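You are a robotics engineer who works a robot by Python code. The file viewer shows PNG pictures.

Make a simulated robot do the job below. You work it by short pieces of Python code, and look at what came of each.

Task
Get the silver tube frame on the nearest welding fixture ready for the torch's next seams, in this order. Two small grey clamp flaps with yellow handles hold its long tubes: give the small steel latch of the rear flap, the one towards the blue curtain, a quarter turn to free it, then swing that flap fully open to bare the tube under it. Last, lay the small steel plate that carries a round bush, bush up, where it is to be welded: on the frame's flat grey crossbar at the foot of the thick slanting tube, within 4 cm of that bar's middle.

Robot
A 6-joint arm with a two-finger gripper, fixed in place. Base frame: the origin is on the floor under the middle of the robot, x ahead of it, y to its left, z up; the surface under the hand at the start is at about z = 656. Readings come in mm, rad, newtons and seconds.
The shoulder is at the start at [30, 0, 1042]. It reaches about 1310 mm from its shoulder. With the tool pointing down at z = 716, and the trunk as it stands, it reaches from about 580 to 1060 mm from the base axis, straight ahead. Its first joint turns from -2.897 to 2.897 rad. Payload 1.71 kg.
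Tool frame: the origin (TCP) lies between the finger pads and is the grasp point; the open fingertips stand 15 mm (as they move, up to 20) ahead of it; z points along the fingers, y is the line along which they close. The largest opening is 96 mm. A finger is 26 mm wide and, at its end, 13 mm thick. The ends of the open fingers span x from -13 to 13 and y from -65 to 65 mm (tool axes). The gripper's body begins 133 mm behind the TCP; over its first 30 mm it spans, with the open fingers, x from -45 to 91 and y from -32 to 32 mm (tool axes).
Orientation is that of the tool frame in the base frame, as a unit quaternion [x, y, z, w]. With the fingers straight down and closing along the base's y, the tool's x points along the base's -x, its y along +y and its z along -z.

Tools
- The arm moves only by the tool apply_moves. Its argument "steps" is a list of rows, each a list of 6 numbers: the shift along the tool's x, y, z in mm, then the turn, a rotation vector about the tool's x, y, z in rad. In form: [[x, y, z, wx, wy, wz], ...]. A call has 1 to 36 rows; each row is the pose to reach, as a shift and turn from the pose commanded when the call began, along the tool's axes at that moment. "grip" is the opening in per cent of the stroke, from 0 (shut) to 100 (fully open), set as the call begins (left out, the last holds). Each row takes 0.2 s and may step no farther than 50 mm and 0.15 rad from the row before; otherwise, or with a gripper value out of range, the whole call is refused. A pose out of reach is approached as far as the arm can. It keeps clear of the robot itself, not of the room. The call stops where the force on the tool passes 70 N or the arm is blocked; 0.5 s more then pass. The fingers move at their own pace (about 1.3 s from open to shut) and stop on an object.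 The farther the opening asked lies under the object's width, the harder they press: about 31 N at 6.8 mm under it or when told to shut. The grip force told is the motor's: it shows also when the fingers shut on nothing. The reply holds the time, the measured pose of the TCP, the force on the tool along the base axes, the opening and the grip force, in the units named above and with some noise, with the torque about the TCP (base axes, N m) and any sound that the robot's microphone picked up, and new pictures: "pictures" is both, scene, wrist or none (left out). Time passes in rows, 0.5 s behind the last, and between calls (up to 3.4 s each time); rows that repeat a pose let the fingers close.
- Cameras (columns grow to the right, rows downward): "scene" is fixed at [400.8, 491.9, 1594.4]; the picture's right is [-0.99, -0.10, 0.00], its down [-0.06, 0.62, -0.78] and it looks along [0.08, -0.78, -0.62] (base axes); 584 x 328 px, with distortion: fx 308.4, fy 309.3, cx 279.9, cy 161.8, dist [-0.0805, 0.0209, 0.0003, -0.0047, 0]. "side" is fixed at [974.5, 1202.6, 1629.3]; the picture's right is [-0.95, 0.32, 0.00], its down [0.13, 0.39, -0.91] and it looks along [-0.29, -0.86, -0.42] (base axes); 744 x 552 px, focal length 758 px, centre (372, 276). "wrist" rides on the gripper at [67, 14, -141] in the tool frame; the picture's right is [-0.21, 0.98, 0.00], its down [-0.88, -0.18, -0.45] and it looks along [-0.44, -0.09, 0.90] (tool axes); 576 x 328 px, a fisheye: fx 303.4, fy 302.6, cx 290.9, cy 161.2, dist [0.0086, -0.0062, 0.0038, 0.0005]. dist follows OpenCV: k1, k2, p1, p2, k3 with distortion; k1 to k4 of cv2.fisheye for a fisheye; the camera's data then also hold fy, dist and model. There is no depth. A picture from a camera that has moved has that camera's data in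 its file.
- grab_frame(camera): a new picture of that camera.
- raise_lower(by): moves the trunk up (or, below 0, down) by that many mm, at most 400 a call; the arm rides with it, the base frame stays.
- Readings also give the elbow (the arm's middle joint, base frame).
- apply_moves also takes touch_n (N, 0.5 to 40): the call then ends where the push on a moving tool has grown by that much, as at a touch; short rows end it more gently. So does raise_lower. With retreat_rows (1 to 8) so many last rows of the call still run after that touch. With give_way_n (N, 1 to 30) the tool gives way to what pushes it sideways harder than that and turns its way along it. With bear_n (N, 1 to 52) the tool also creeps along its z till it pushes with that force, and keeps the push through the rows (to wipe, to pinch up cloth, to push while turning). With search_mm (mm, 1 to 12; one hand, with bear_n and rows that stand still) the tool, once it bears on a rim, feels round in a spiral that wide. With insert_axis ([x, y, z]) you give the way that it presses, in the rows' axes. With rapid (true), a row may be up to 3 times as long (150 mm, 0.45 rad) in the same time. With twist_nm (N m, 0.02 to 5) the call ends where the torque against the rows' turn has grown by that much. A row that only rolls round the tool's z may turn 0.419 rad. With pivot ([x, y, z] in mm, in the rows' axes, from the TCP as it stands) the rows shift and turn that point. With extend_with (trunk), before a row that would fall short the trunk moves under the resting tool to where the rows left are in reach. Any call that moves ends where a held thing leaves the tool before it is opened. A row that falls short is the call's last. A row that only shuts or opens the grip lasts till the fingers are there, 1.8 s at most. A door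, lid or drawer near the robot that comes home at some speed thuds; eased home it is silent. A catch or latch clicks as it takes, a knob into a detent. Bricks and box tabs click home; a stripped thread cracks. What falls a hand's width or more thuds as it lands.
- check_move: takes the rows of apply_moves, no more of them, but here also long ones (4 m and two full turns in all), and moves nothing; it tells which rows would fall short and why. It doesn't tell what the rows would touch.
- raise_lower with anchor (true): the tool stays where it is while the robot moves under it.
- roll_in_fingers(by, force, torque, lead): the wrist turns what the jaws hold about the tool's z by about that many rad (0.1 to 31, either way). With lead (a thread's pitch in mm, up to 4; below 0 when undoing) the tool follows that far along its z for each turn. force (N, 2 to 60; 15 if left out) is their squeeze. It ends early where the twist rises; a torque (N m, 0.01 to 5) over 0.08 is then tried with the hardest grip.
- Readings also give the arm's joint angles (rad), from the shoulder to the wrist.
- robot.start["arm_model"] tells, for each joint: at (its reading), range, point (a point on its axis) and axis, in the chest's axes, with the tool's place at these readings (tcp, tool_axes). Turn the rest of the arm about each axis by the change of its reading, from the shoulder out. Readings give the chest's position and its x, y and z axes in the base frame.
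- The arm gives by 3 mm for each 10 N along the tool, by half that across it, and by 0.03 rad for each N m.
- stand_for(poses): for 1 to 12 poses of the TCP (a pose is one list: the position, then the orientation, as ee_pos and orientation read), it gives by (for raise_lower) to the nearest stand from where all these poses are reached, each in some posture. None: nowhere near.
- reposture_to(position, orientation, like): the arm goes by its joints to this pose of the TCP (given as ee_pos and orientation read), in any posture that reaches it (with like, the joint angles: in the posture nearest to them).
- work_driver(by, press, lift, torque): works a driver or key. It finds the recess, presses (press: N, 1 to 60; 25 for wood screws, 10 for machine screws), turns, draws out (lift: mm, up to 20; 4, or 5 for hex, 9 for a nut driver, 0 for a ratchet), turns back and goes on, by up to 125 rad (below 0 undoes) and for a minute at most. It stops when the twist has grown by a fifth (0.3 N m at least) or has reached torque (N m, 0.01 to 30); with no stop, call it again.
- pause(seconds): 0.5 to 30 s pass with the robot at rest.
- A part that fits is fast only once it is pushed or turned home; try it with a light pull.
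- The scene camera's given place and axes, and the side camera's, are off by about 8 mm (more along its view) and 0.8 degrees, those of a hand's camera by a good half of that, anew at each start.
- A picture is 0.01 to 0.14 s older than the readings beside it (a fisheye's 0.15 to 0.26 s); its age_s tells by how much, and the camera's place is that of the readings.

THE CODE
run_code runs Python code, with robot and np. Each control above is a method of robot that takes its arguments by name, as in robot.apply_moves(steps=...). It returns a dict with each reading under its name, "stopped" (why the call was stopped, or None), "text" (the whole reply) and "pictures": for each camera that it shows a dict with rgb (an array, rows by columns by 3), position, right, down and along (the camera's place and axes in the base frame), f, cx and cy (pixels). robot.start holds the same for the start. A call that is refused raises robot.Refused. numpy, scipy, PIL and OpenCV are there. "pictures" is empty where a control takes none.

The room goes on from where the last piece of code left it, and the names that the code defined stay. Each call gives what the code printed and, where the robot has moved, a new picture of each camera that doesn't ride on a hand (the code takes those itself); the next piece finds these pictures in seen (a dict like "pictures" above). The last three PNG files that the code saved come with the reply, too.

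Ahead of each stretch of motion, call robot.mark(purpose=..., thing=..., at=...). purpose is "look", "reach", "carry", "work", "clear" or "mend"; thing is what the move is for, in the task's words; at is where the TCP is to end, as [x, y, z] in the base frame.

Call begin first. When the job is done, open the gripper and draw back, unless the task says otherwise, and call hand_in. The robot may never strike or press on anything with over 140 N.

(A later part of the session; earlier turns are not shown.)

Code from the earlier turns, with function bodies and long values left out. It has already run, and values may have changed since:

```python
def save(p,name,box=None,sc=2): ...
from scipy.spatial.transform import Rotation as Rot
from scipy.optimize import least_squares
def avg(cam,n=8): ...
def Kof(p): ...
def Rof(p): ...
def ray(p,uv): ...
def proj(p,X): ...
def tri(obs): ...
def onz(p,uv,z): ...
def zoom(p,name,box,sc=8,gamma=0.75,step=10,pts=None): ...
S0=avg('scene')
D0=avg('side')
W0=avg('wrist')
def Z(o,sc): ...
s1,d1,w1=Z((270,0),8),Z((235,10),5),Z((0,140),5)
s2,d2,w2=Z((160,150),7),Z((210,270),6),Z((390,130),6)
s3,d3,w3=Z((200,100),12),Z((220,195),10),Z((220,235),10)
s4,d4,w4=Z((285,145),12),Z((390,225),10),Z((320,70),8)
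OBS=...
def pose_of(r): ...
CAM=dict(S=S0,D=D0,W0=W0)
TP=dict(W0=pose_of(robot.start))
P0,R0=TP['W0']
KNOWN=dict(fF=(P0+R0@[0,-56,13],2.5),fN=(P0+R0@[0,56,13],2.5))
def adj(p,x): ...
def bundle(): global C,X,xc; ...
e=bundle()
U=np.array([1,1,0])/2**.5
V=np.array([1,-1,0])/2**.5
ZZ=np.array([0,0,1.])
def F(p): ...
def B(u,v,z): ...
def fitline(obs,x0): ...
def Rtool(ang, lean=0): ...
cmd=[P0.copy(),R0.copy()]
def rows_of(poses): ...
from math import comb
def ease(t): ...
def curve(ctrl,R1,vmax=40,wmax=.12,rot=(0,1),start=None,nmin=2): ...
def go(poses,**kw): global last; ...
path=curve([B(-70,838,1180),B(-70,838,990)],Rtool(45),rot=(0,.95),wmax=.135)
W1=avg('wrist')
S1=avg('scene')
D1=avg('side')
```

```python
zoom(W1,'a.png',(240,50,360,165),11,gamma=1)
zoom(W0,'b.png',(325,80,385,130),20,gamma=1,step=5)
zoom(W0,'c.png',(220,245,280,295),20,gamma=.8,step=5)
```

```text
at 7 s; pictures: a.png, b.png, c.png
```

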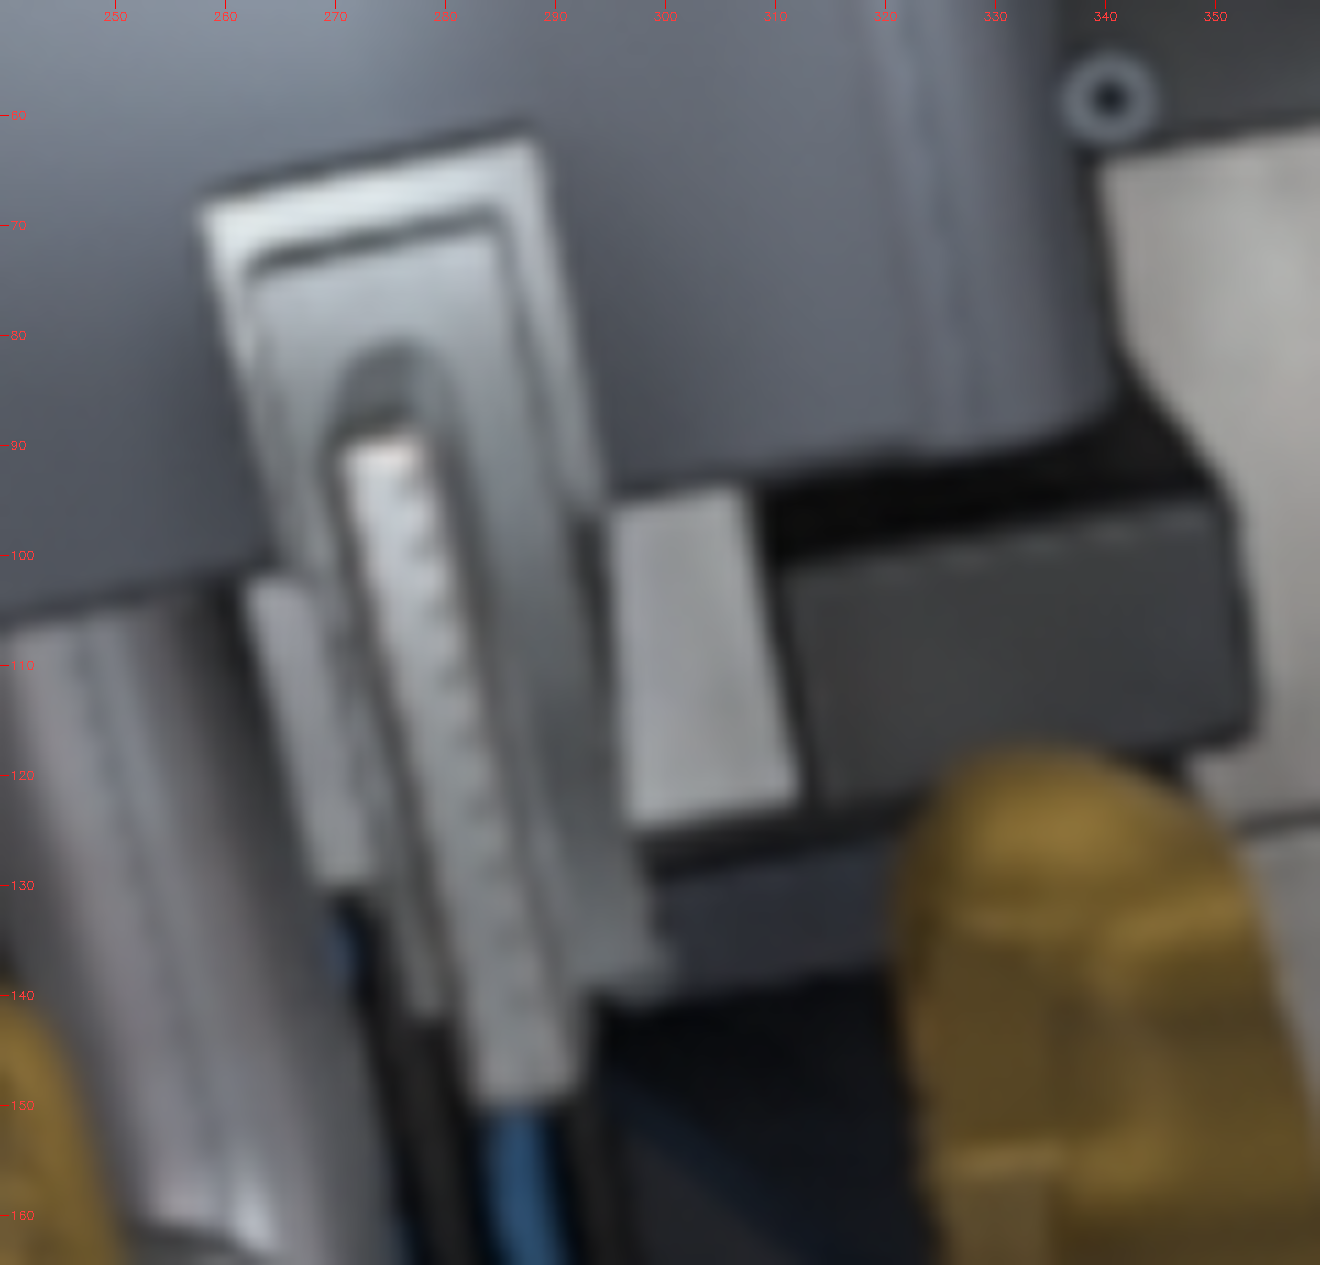

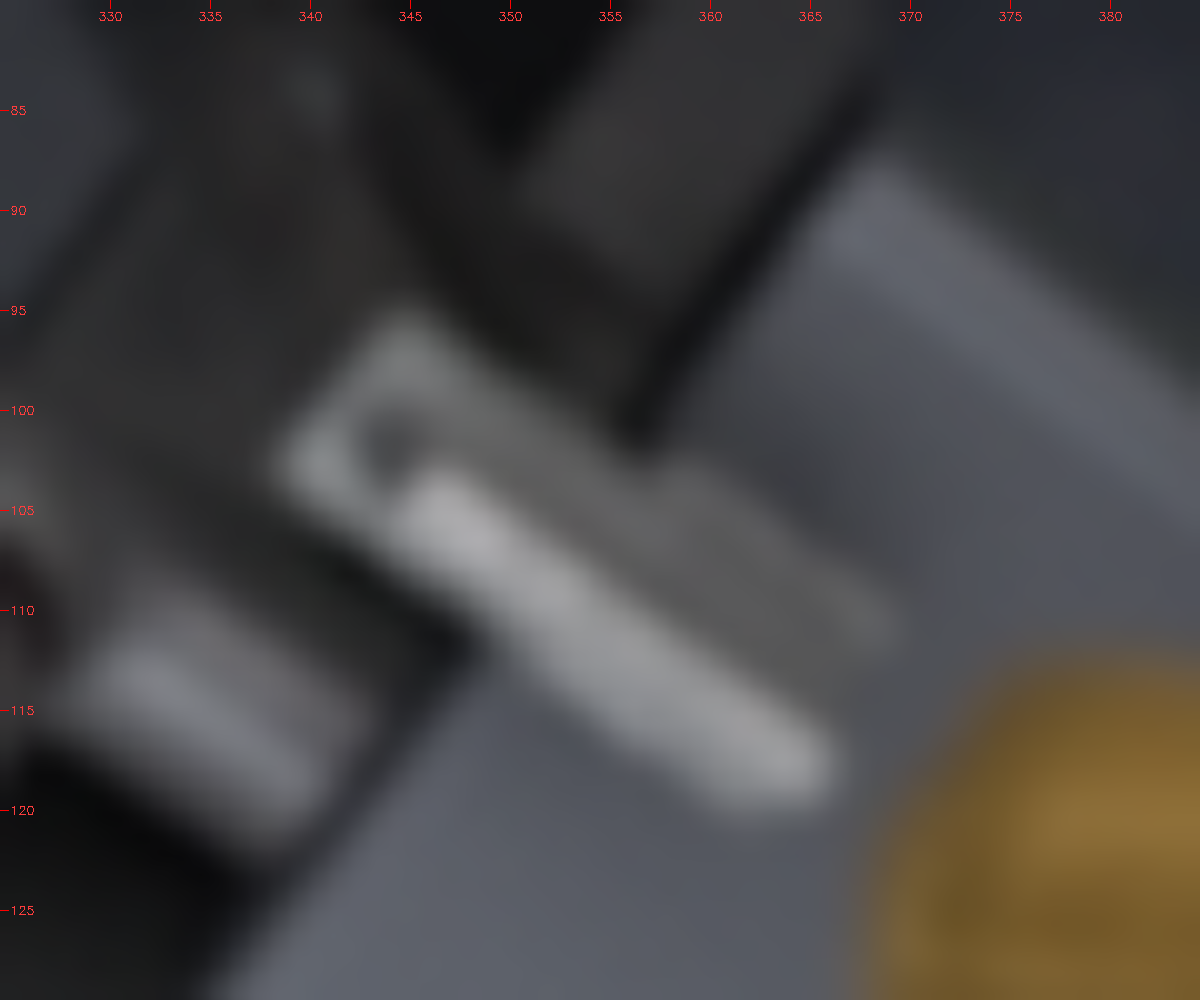

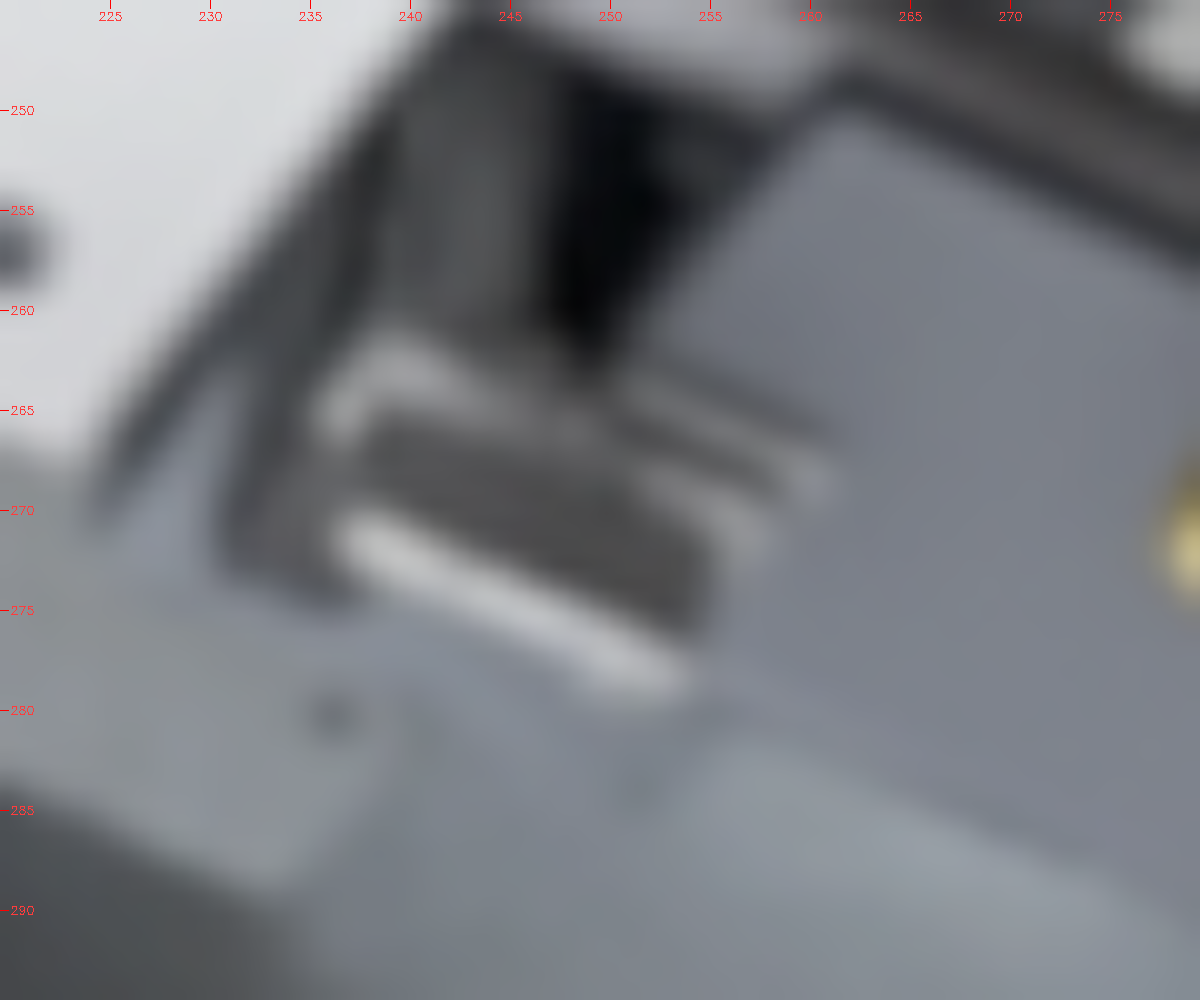

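```python
w5=Z((240,50),11); w6=Z((0,0),3); d5=Z((220,150),8); s5=Z((200,70),10)
CAM['W1']=W1
OBS['wingN']['W1']=w5(382,462); OBS['wingF']['W1']=w5(523,1085)
OBS['fcFI']['W1']=w6(634,337); OBS['footB']['W1']=w6(617,42)
OBS['oc3']['W1']=w6(1533,920)
OBS['fF1']=dict(S=s5(686,347),D=d5(574,416)); OBS['fN1']=dict(S=s5(779,397),D=d5(735,443))
P1,R1=TP['W1']; print(F(R1[:,1]))
KNOWN['fF1']=(P1+R1@[0,28,16],2.5); KNOWN['fN1']=(P1+R1@[0,-28,16],2.5)
del OBS['oc3']['W1']
e=bundle()
for n in ['wingN','wingF','fcFI','footB','footA','post','fb1','fcNI','fF1','fN1','t1','bar1','p1']: print(n,np.round(F(X[n]),1),round(e[n],1))
print(F(KNOWN['fF1'][0]),F(KNOWN['fN1'][0]))
c=C['W1']
for n,uv,z in [('strike a',(200,205),901),('strike b',(538,138),901),('tongue a',(247,280),911),('tongue b',(497,228),911),('tongue c',(672,1000),911),('tongue d',(415,1020),911),
 ('brk a',(245,580),897),('brk b',(750,485),897),('brk c',(798,800),897),('brk d',(315,885),897),('post a',(775,568),897),('post b',(1228,500),897),('post c',(1255,738),897),('hinge',(940,455),897),('hinge out',(1115,390),888),
 ('wing',(343,448),935),('wing',(417,437),935),('wing',(478,1107),935),('wing',(574,1097),935)]:
    print(n,F(onz(c,w5(*uv),z)),F(onz(c,w5(*uv),z-10)))
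print('rear',fitline([('S',s3(620,478)),('S',s3(800,395)),('D',d3(800,478)),('D',d3(950,387)),('W0',w3(920,365)),('W0',w3(1130,452)),('W1',w6(257,10)),('W1',w6(262,50))],[760,940]))
```

```text
[0.001 1.    0.005]
[[-1.103  0.587  6.077  0.003 -0.003 -0.009]
 [ 0.818 -0.034  0.872  0.002 -0.003 -0.   ]
 [ 4.759 -1.157 -3.72   0.009 -0.002  0.005]
 [ 0.022 -0.003 -0.01   0.001 -0.     0.   ]
 [ 0.024 -0.016 -0.018 -0.     0.    -0.   ]]
wingN [-46.5 835.5 939.3] 0.5
wingF [-88.4 835.4 940. ] 0.5
fcFI [-60.9 775.9 898.8] 0.4
footB [ 17.  797.4 914.9] 0.1
footA [146.8 797.8 914.4] 0.2
post [171.4 874.4 902.8] 0.3
fb1 [ 76.1 836.4 902.7] 0.3
fcNI [161.3 772.7 902.9] 0.6
fF1 [-69.5 865.9 974.1] 0.2
fN1 [-71.9 806.7 973.6] 0.1
t1 [326.  510.9 650.9] 0.1
bar1 [384.9 410.7 906.1] 0.3
p1 [419.9 378.2 653.6] 0.1
[-69.561 865.503 975.034] [-69.589 809.503 974.767]
strike a [-34.027 823.216 901.   ] [-35.419 821.858 891.   ]
strike b [-34.359 847.429 901.   ] [-35.764 847.103 891.   ]
tongue a [-38.429 826.498 911.   ] [-40.078 825.226 901.   ]
tongue b [-38.477 843.798 911.   ] [-40.128 843.295 901.   ]
tongue c [-96.734 844.538 911.   ] [-100.977  844.068  901.   ]
tongue d [-94.488 825.778 911.   ] [-98.631 824.474 901.   ]
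brk a [-62.851 819.36  897.   ] [-65.427 817.863 887.   ]
brk b [-63.3   857.275 897.   ] [-65.895 857.367 887.   ]
brk c [-88.318 856.369 897.   ] [-91.96  856.422 887.   ]
brk d [-87.674 818.91  897.   ] [-91.289 817.395 887.   ]
post a [-69.927 857.927 897.   ] [-72.799 858.045 887.   ]
post b [-70.954 892.09  897.   ] [-73.869 893.64  887.   ]
post c [-90.004 891.671 897.   ] [-93.717 893.203 887.   ]
hinge [-63.688 871.401 897.   ] [-66.299 872.084 887.   ]
hinge out [-63.388 886.063 888.   ] [-65.892 887.313 878.   ]
wing [-46.065 832.911 935.   ] [-48.292 831.806 925.   ]
wing [-46.334 837.505 935.   ] [-48.575 836.629 925.   ]
wing [-91.542 831.62  935.   ] [-96.035 830.451 925.   ]
wing [-92.115 837.998 935.   ] [-96.636 837.147 925.   ]
rear (array([725.609, 952.012]), array([ 0.131, -0.51 , -1.291,  0.008,  0.569,  1.146, -0.723,  0.382]))
at 7 s; pictures: none, as the robot has not moved
```

```python
PL=B(-78.5,836,938.5)
robot.mark(purpose='reach',thing='small steel latch of the rear flap',at=PL.tolist())
go(curve([B(-78.5,836,965),PL],Rtool(45),vmax=14),grip=32)
W2=avg('wrist',4); TP['W2']=pose_of(last); D2=avg('side',4)
zoom(W2,'a.png',(190,50,400,240),6,gamma=1)
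zoom(D2,'b.png',(260,180,340,260),12)
```

```text
time: 8.0
ee_pos: [535.3, -646.1, 940.4]
orientation: [0.924, 0.383, -0.002, 0.002]
wrist_force: [0.3, -0.5, 0.3]
moment: [0.0, 0.03, -0.01]
opening: 31.3
finger_force: 0.1
joint angles: [0.925, 0.67, 0.0, 2.098, 0.01, 1.559, 1.429]
elbow: [214.3, -245.5, 1435.1]
joints allow a turn about the tool's z of: [1.571, -4.363]
trunk travel left (down, up): [-209.0, 181.0]
chest position: [15.8, -0.3, 1041.3]
chest axes: [[0.9999, 0.0, -0.0157], [0.0, 1.0, 0.0001], [0.0157, -0.0001, 0.9999]]
stopped None | uvz [-78.347 835.376 940.4  ] aim [-78.5 836.  938.5] rot err [-0.002 -0.005  0.   ] F uvz [-0.141  0.566  0.3  ] M [ 0.021 -0.021 -0.01 ]
at 8 s; pictures: scene, side, a.png, b.png
```

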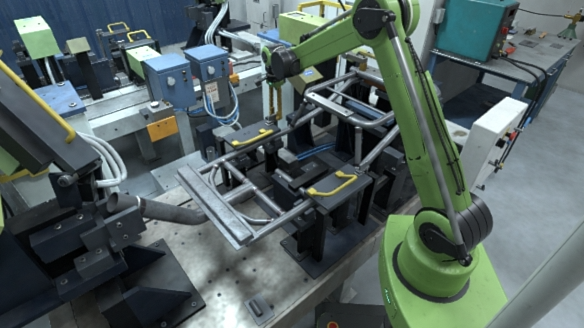

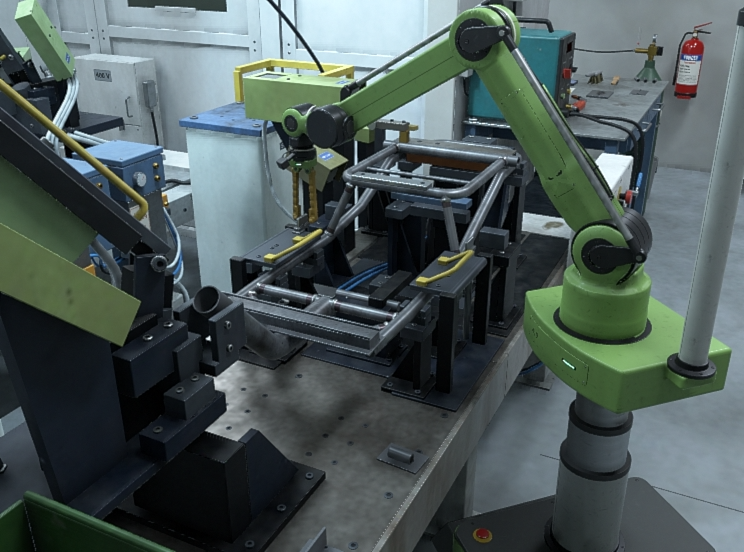

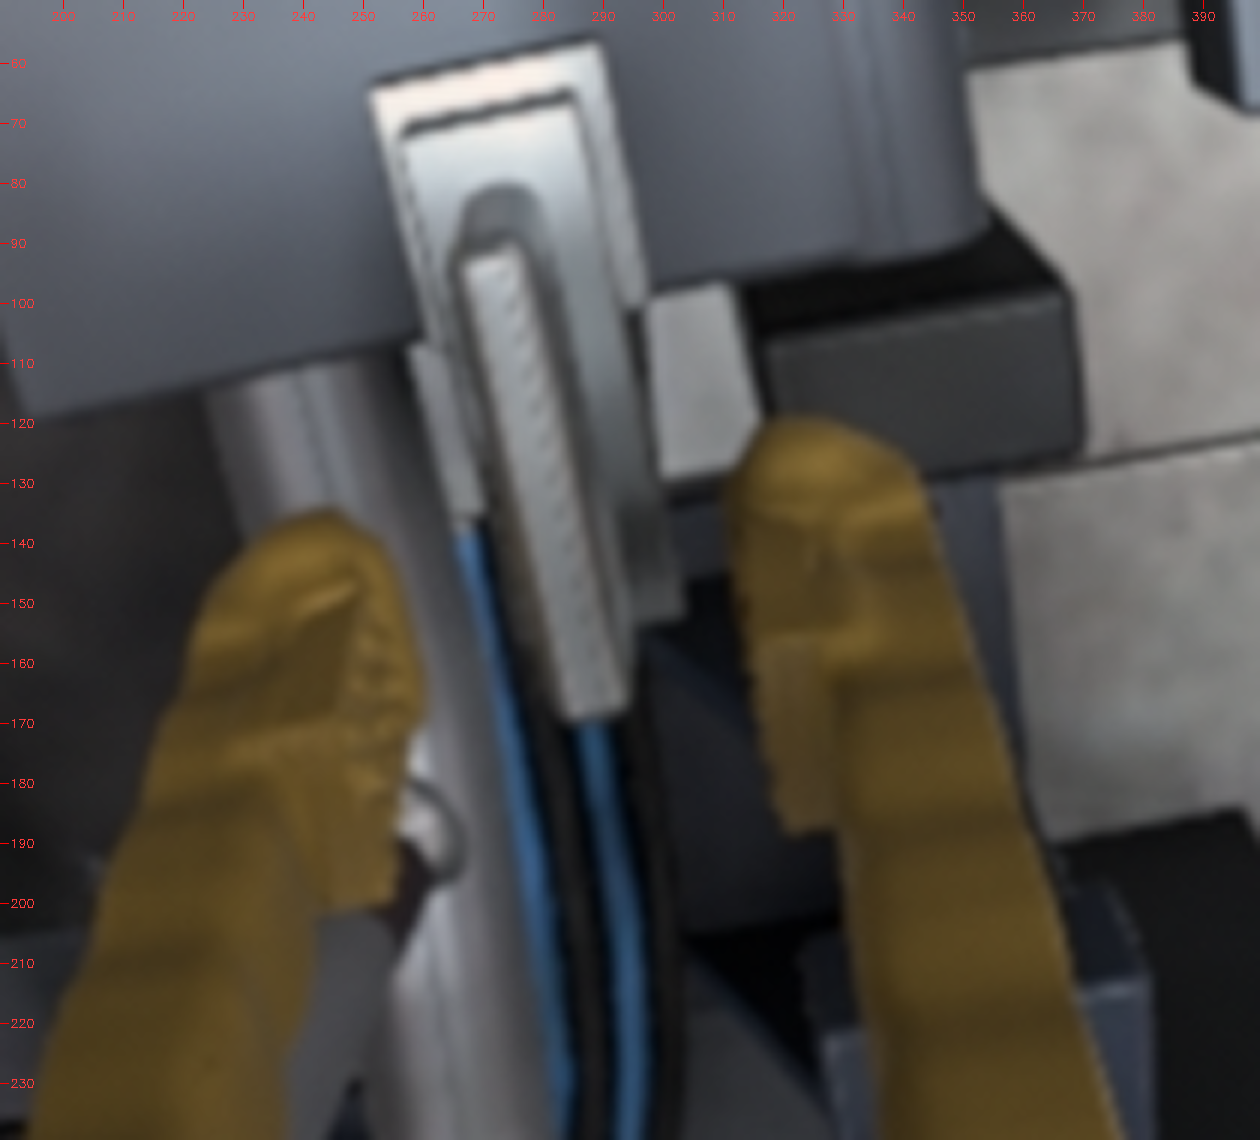

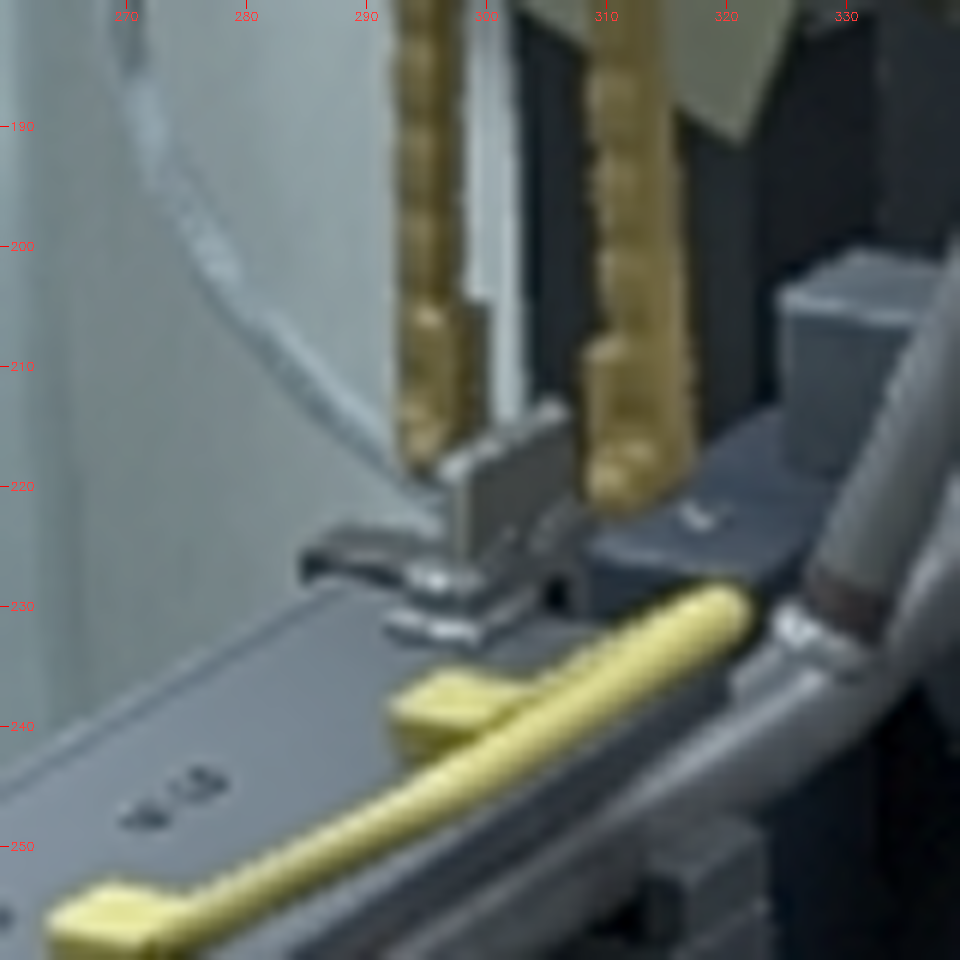

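```python
w7=Z((190,50),6); CAM['W2']=W2
OBS['wingN']['W2']=w7(492,268); OBS['wingF']['W2']=w7(594,702); OBS['fcFI']['W2']=w7(22,419)
OBS['sa']=dict(W1=w5(200,205),W2=w7(370,90)); OBS['sb']=dict(W1=w5(538,138),W2=w7(600,42))
OBS['ka']=dict(W1=w5(247,280),W2=w7(402,140)); OBS['kb']=dict(W1=w5(497,228),W2=w7(573,103)); OBS['kc']=dict(W1=w5(675,1000),W2=w7(688,616))
OBS['ba']=dict(W1=w5(245,580),W2=w7(410,346)); OBS['bb']=dict(W1=w5(750,485),W2=w7(730,283)); OBS['bd']=dict(W1=w5(315,885),W2=w7(452,519))
OBS['pa']=dict(W1=w5(775,568),W2=w7(762,342)); OBS['pb']=dict(W1=w5(1228,500),W2=w7(1067,290)); OBS['pc']=dict(W1=w5(1255,738),W2=w7(1084,455))
e=bundle()
for n in ['wingN','wingF','fcFI','footB','footA','post','fb1','fcNI','t1','bar1','p1','sa','sb','ka','kb','kc','ba','bb','bd','pa','pb','pc']: print(n,np.round(F(X[n]),1),round(e[n],1))
print(F(W2['position']-TP['W2'][0]),F(W1['position']-TP['W1'][0]))
```

```text
[[-1.806  0.169  4.527  0.004 -0.003 -0.007]
 [ 0.995 -0.422 -1.367  0.002 -0.003  0.002]
 [ 4.293  0.076 -4.654  0.006 -0.003  0.004]
 [ 0.025 -0.018  0.004  0.001 -0.     0.   ]
 [ 0.4   -0.884  0.029 -0.001  0.    -0.   ]
 [-0.351  1.357 -0.064  0.    -0.001  0.   ]]
wingN [-46.2 835.9 938.2] 0.5
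wingF [-88.  835.9 938.6] 0.9
fcFI [-60.5 775.7 898. ] 0.4
footB [ 17.8 797.2 914.1] 0.1
footA [147.5 797.8 913.5] 0.2
post [172.2 874.4 901.6] 0.3
fb1 [ 76.7 836.4 901.7] 0.3
fcNI [162.3 772.5 902.1] 0.6
t1 [327.2 509.7 650.6] 0.1
bar1 [386.  409.8 906. ] 0.3
p1 [421.  376.8 653.4] 0.1
sa [-35.6 821.3 884.9] 0.0
sb [-34.2 847.6 897.6] 0.1
ka [-41.7 823.8 887. ] 0.1
kb [-38.  844.1 910.3] 0.1
kc [-117.6  842.7  860.6] 0.1
ba [-72.5 814.2 859. ] 0.4
bb [-94.7 858.4 776.1] 0.8
bd [-140.9  795.5  745.9] 0.8
pa [-67.9 858.1 902.7] 0.2
pb [-73.  894.2 887.4] 0.2
pc [-90.2 892.4 895.3] 0.1
[ 67.034  13.152 141.2  ] [ 66.468  12.445 142.   ]
at 8 s; pictures: none, as the robot has not moved
```

```python
for n in ['sa','sb','ka','kb','kc','ba','bb','bd','pa','pb','pc']: del OBS[n]
go([(PL,Rtool(45))],grip=0)
robot.mark(purpose='work',thing='small steel latch of the rear flap: quarter turn',at=PL.tolist())
go([(PL,Rtool(45+a)) for a in (1,2.5,4.5,7,10,13.5,17,21,25,30)],twist_nm=0.5)
W3=avg('wrist',4); TP['W3']=pose_of(last)
zoom(W3,'a.png',(190,50,400,240),6,gamma=1)
```

```text
time: 9.2
ee_pos: [535.2, -646.6, 940.4]
orientation: [0.924, 0.383, -0.002, 0.002]
wrist_force: [3.0, 0.5, 0.0]
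mean force: [1.08, -0.55, 0.13]
moment: [0.0, 0.0, 0.01]
opening: 7.9
finger_force: 30.8
joint angles: [0.925, 0.67, 0.0, 2.098, 0.009, 1.559, 1.429]
elbow: [215.6, -247.3, 1434.0]
joints allow a turn about the tool's z of: [1.571, -4.363]
trunk travel left (down, up): [-209.0, 181.0]
chest position: [15.9, -0.3, 1041.3]
chest axes: [[0.9999, 0.0, -0.0159], [0.0, 1.0, 0.0001], [0.0159, -0.0001, 0.9999]]
stopped None | uvz [-78.772 835.659 940.4  ] aim [-78.5 836.  938.5] rot err [-0.002 -0.005  0.   ] F uvz [2.475 1.768 0.   ] M [0.   0.   0.01]
time: 10.6
ee_pos: [535.0, -646.8, 940.4]
orientation: [0.913, 0.407, -0.001, 0.003]
wrist_force: [0.6, 0.2, 0.1]
moment: [-0.09, 0.08, -0.37]
opening: 8.3
finger_force: 31.2
joint angles: [0.925, 0.67, 0.0, 2.098, 0.009, 1.557, 1.377]
elbow: [215.6, -247.3, 1434.0]
joints allow a turn about the tool's z of: [1.571, -4.363]
trunk travel left (down, up): [-209.0, 181.0]
chest position: [15.8, -0.3, 1041.3]
chest axes: [[0.9999, 0.0, -0.0157], [0.0, 1.0, 0.0001], [0.0157, -0.0001, 0.9999]]
stopped in row 4: the torque grew by the amount asked; the commanded pose is now the measured one
stopped stopped in row 4: the torque grew by the amount asked; the commanded pose is now the measured one | uvz [-79.055 835.659 940.4  ] aim [-78.5 836.  938.5] rot err [-0.006 -0.003 -0.47 ] F uvz [0.566 0.283 0.1  ] M [-0.007 -0.12  -0.37 ]
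at 11 s; pictures: scene, side, a.png
```

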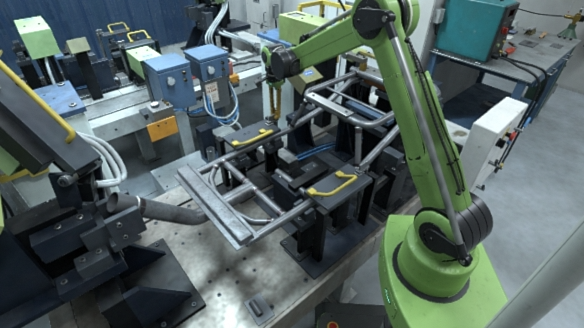

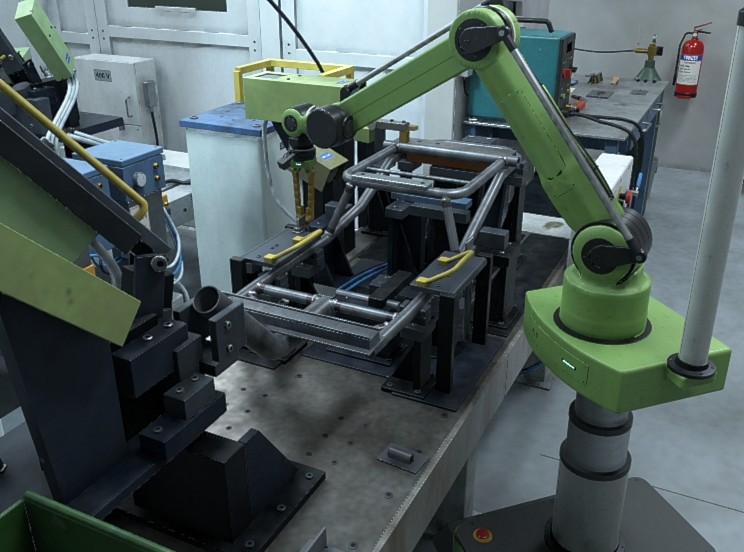

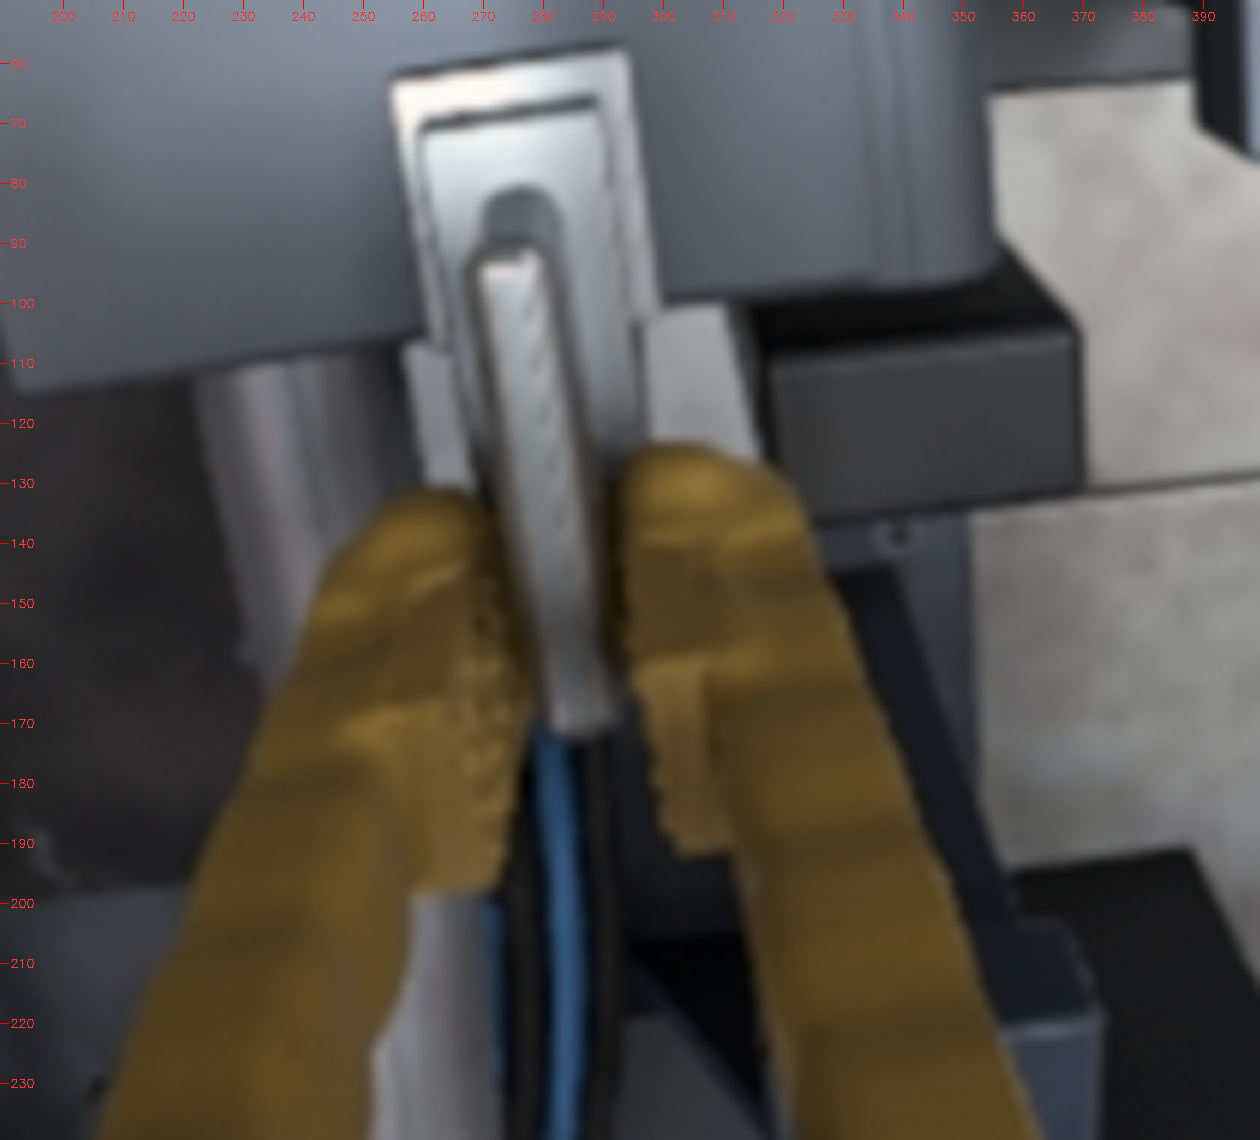

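```python
PL=B(-78.8,835.7,940.2)
robot.mark(purpose='work',thing='small steel latch of the rear flap: quarter turn',at=PL.tolist())
go([(PL,Rtool(45-a)) for a in (0,2.5,5.5,9,13,18,23,28,33,38)],twist_nm=0.9)
W3=avg('wrist',4); TP['W3']=pose_of(last)
zoom(W3,'a.png',(190,50,400,240),6,gamma=1)
```

```text
time: 13.0
ee_pos: [535.9, -647.7, 940.3]
orientation: [0.997, 0.073, 0.001, 0.002]
wrist_force: [-0.1, -3.6, -0.2]
moment: [-0.07, 0.1, 0.24]
opening: 8.2
finger_force: 30.6
joint angles: [0.925, 0.67, 0.0, 2.096, 0.012, 1.557, 2.072]
elbow: [215.6, -247.3, 1434.0]
joints allow a turn about the tool's z of: [0.873, -5.061]
trunk travel left (down, up): [-209.0, 181.0]
chest position: [15.7, -0.5, 1041.3]
chest axes: [[0.9999, 0.0, -0.0157], [0.0, 1.0, 0.0003], [0.0157, -0.0003, 0.9999]]
stopped None | uvz [-79.055 836.932 940.3  ] aim [-78.8 835.7 940.2] rot err [-0.004 -0.001  0.024] F uvz [-2.616  2.475 -0.2  ] M [ 0.021 -0.12   0.24 ]
at 13 s; pictures: scene, side, a.png
```

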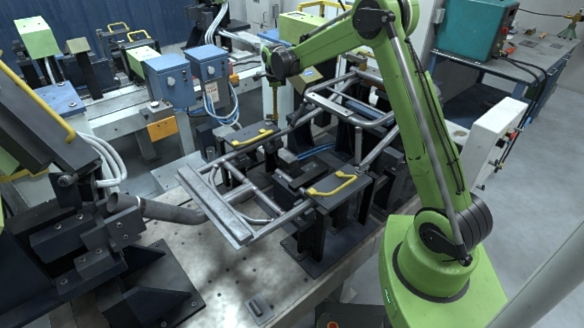

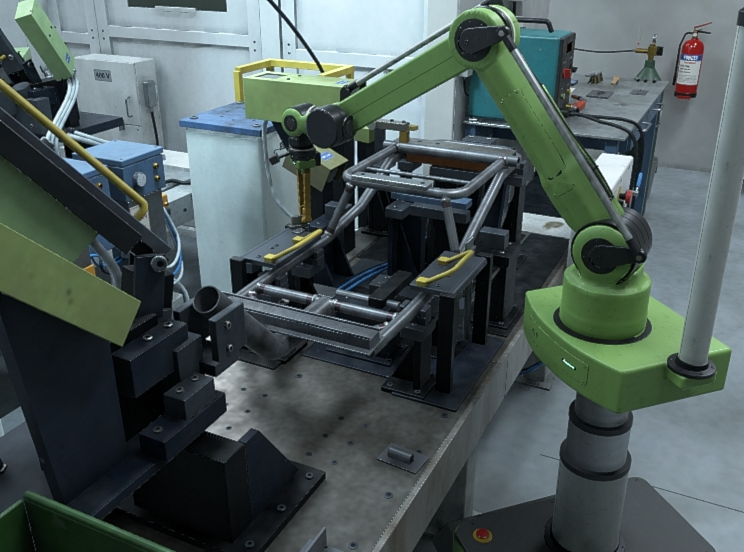

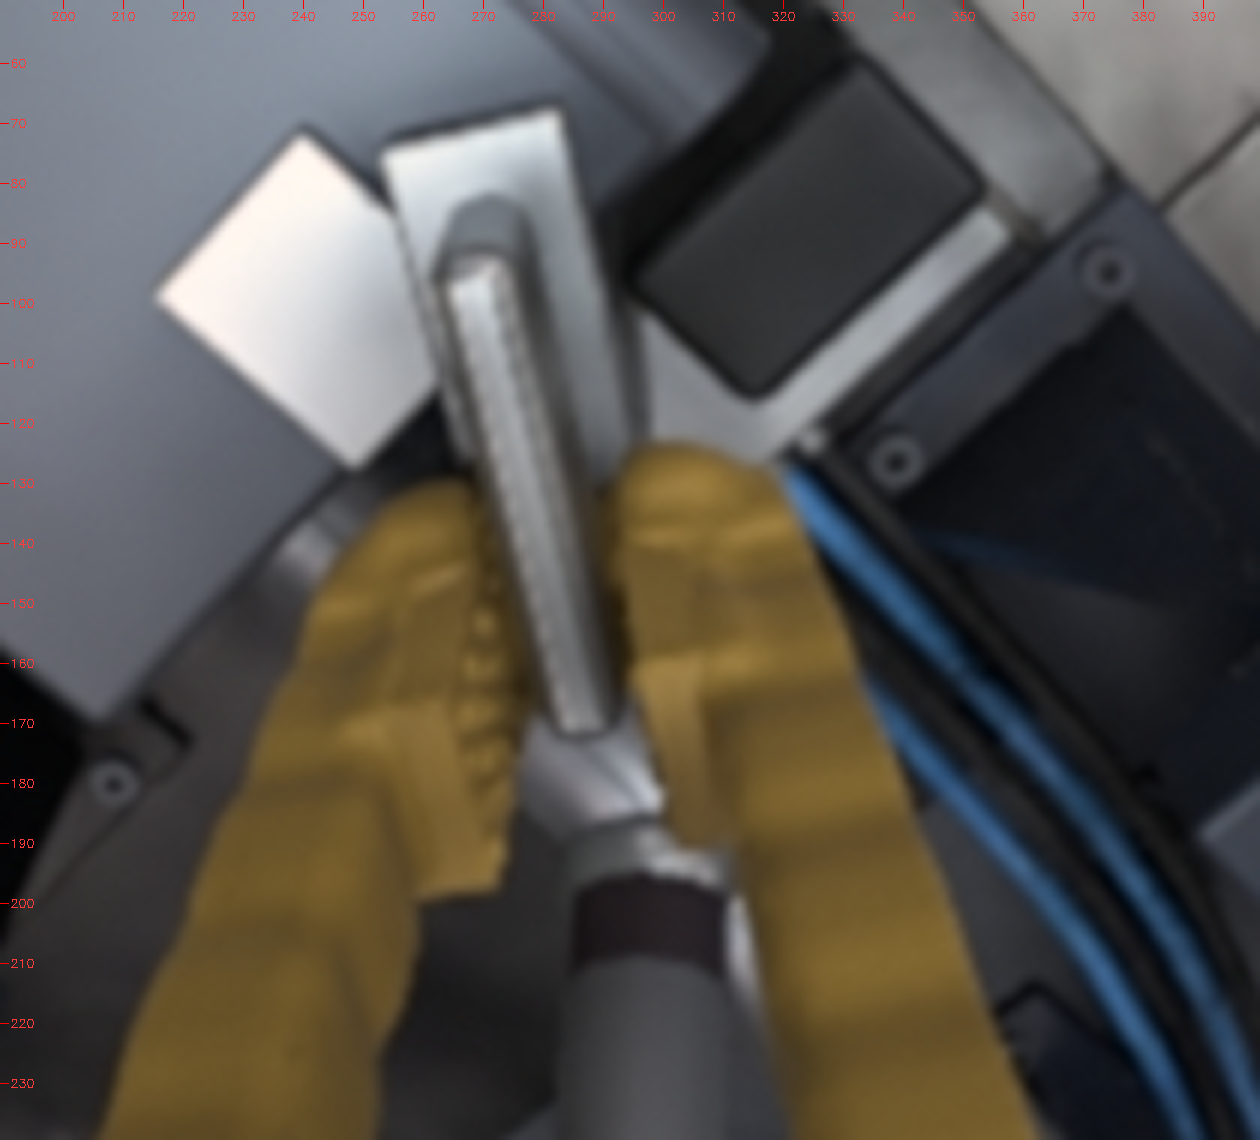

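```python
def lp(a):
    r=np.radians(a); return (B(-80.5+1.7*np.cos(r),835.8+1.7*np.sin(r),940.2),Rtool(45-a))
amax=None
for am in (92,91,90,89,88,87):
    t=robot.check_move(steps=rows_of([lp(a) for a in (50,70,am)]))['text']; print(am,t)
    if t.startswith('every'): amax=am;break
angs=38+(amax-38)*np.array([.06,.15,.26,.38,.5,.62,.73,.83,.91,.97,1])
robot.mark(purpose='work',thing='small steel latch of the rear flap: quarter turn',at=lp(amax)[0].tolist())
go([lp(a) for a in angs],twist_nm=0.5)
W4=avg('wrist',4); TP['W4']=pose_of(last)
zoom(W4,'a.png',(0,0,576,328),3,step=20)
```

```text
92 every row is in reach
time: 15.3
ee_pos: [534.4, -648.6, 939.9]
orientation: [0.926, -0.377, 0.001, -0.005]
wrist_force: [4.1, 2.7, 0.2]
moment: [0.03, 0.01, 0.23]
opening: 8.2
finger_force: 30.9
joint angles: [0.93, 0.675, 0.0, 2.093, 0.021, 1.566, 2.986]
elbow: [218.1, -250.5, 1431.1]
joints allow a turn about the tool's z of: [0.0, -5.934]
trunk travel left (down, up): [-209.0, 181.0]
chest position: [15.9, -0.3, 1041.3]
chest axes: [[0.9999, 0.0, -0.0159], [0.0, 1.0, 0.0001], [0.0159, -0.0001, 0.9999]]
stopped None | uvz [-80.752 836.507 939.9  ] aim [-80.559 837.499 940.2  ] rot err [0.002 0.01  0.047] F uvz [4.808 0.99  0.2  ] M [0.028 0.014 0.23 ]
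at 15 s; pictures: scene, side, a.png
```

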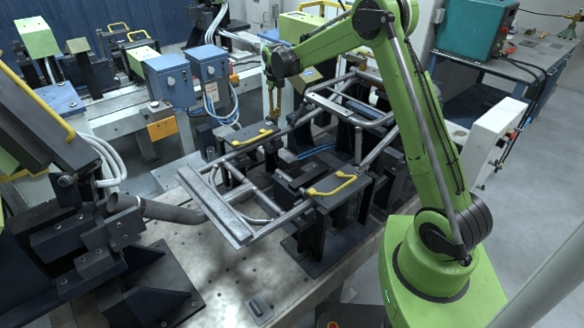

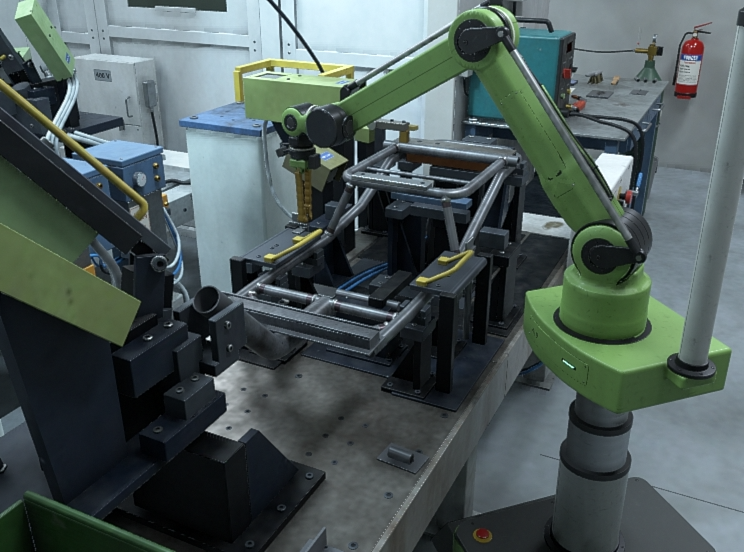

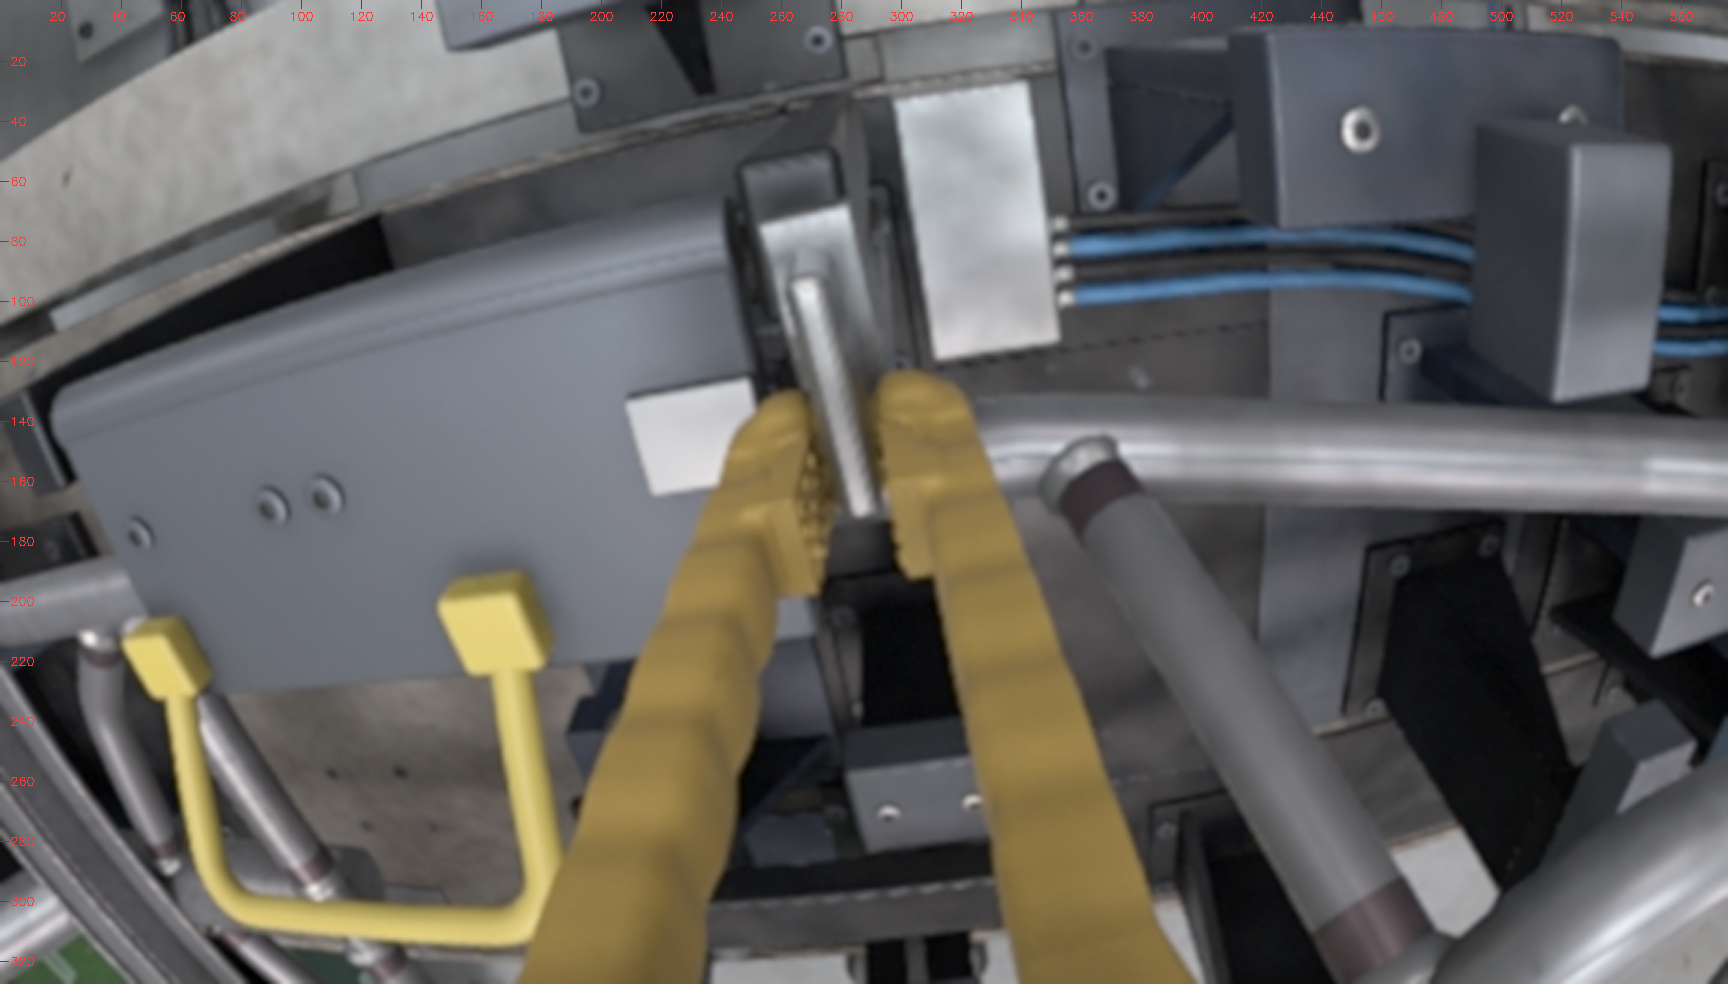

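```python
CAM['W4']=W4
OBS['fb1']['W4']=w6(270,507); OBS['fb2']['W4']=w6(324,497); OBS['fb3']['W4']=w6(138,534)
OBS['footB']['W4']=w6(491,632); OBS['footA']['W4']=w6(162,663); OBS['fcFI']['W4']=w6(817,633)
OBS['sa']=dict(W1=w5(200,205),W2=w7(370,90),W4=w6(652,495)); OBS['sb']=dict(W1=w5(538,138),W2=w7(600,42),W4=w6(626,399))
e=bundle()
for n in ['wingN','wingF','fcFI','footB','footA','post','fb1','fb2','fb3','fcNI','t1','bar1','p1','sa','sb']: print(n,np.round(F(X[n]),1),round(e[n],1))
c=C['W4']
print('rear',fitline([('S',s3(620,478)),('S',s3(800,395)),('D',d3(800,478)),('D',d3(950,387)),('W0',w3(920,365)),('W0',w3(1130,452)),('W1',w6(257,10)),('W1',w6(262,50)),('W4',w6(300,917)),('W4',w6(460,927))],[760,940]))
a=F(onz(c,w6(805,283),X['wingN'][2])); b=F(onz(c,w6(863,512),X['wingN'][2])); print(a,b,np.degrees(np.arctan2(a[1]-b[1],a[0]-b[0])))
for n,uv,z in [('hinge outer',(700,199),895),('hinge outer',(400,266),895),('hinge outer',(100,368),895),('line',(690,246),902),('line',(400,309),902),('line2',(690,268),902),('post',(742,165),902),('post',(832,150),902)]: print(n,F(onz(c,w6(*uv),z)))
zoom(W4,'a.png',(160,40,320,180),8,gamma=1)
zoom(D0,'b.png',(420,245,500,315),14,gamma=.6)
```

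```text
[[-0.872  1.651  3.759  0.002 -0.001 -0.01 ]
 [ 0.483  1.227 -4.585  0.002 -0.002 -0.002]
 [ 4.718 -1.64  -3.048  0.012 -0.002  0.007]
 [ 0.005  0.034  0.006  0.001  0.    -0.   ]
 [ 0.294 -1.281  0.051 -0.001 -0.    -0.001]
 [-0.458  1.195 -0.178  0.001  0.001  0.   ]
 [ 0.109 -0.058  0.084 -0.    -0.001  0.002]]
wingN [-45.  836.2 940.2] 0.4
wingF [-86.1 836.2 940.3] 1.0
fcFI [-59.3 777.1 900.8] 0.6
footB [ 17.7 798.5 914.8] 0.7
footA [148.  800.  913.8] 0.3
post [173.3 876.2 903.1] 0.3
fb1 [ 78.2 838.6 903.2] 0.5
fb2 [ 58.4 838.  902.9] 0.2
fb3 [138.5 839.5 903.3] 0.9
fcNI [162.7 774.7 902.7] 0.6
t1 [327.7 512.8 649.3] 0.1
bar1 [386.6 411.6 905.2] 0.3
p1 [421.9 379.6 651.8] 0.1
sa [-32.5 824.7 907.4] 0.3
sb [-32.9 847.5 905.8] 0.5
rear (array([727.211, 951.875]), array([-0.031, -0.655, -1.409, -0.072,  0.669,  1.289, -0.336,  0.755, -0.274, -0.56 ]))
[-80.924 872.558 940.185] [-82.055 829.707 940.185] 88.48863724038361
hinge outer [-57.146 884.195 895.   ]
hinge outer [ 16.26  887.294 895.   ]
hinge outer [132.28  889.694 895.   ]
line [-54.38  875.975 902.   ]
line [ 15.568 878.565 902.   ]
line2 [-53.227 871.458 902.   ]
post [-68.614 889.913 902.   ]
post [-86.593 889.197 902.   ]
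at 15 s; pictures: a.png, b.png
```

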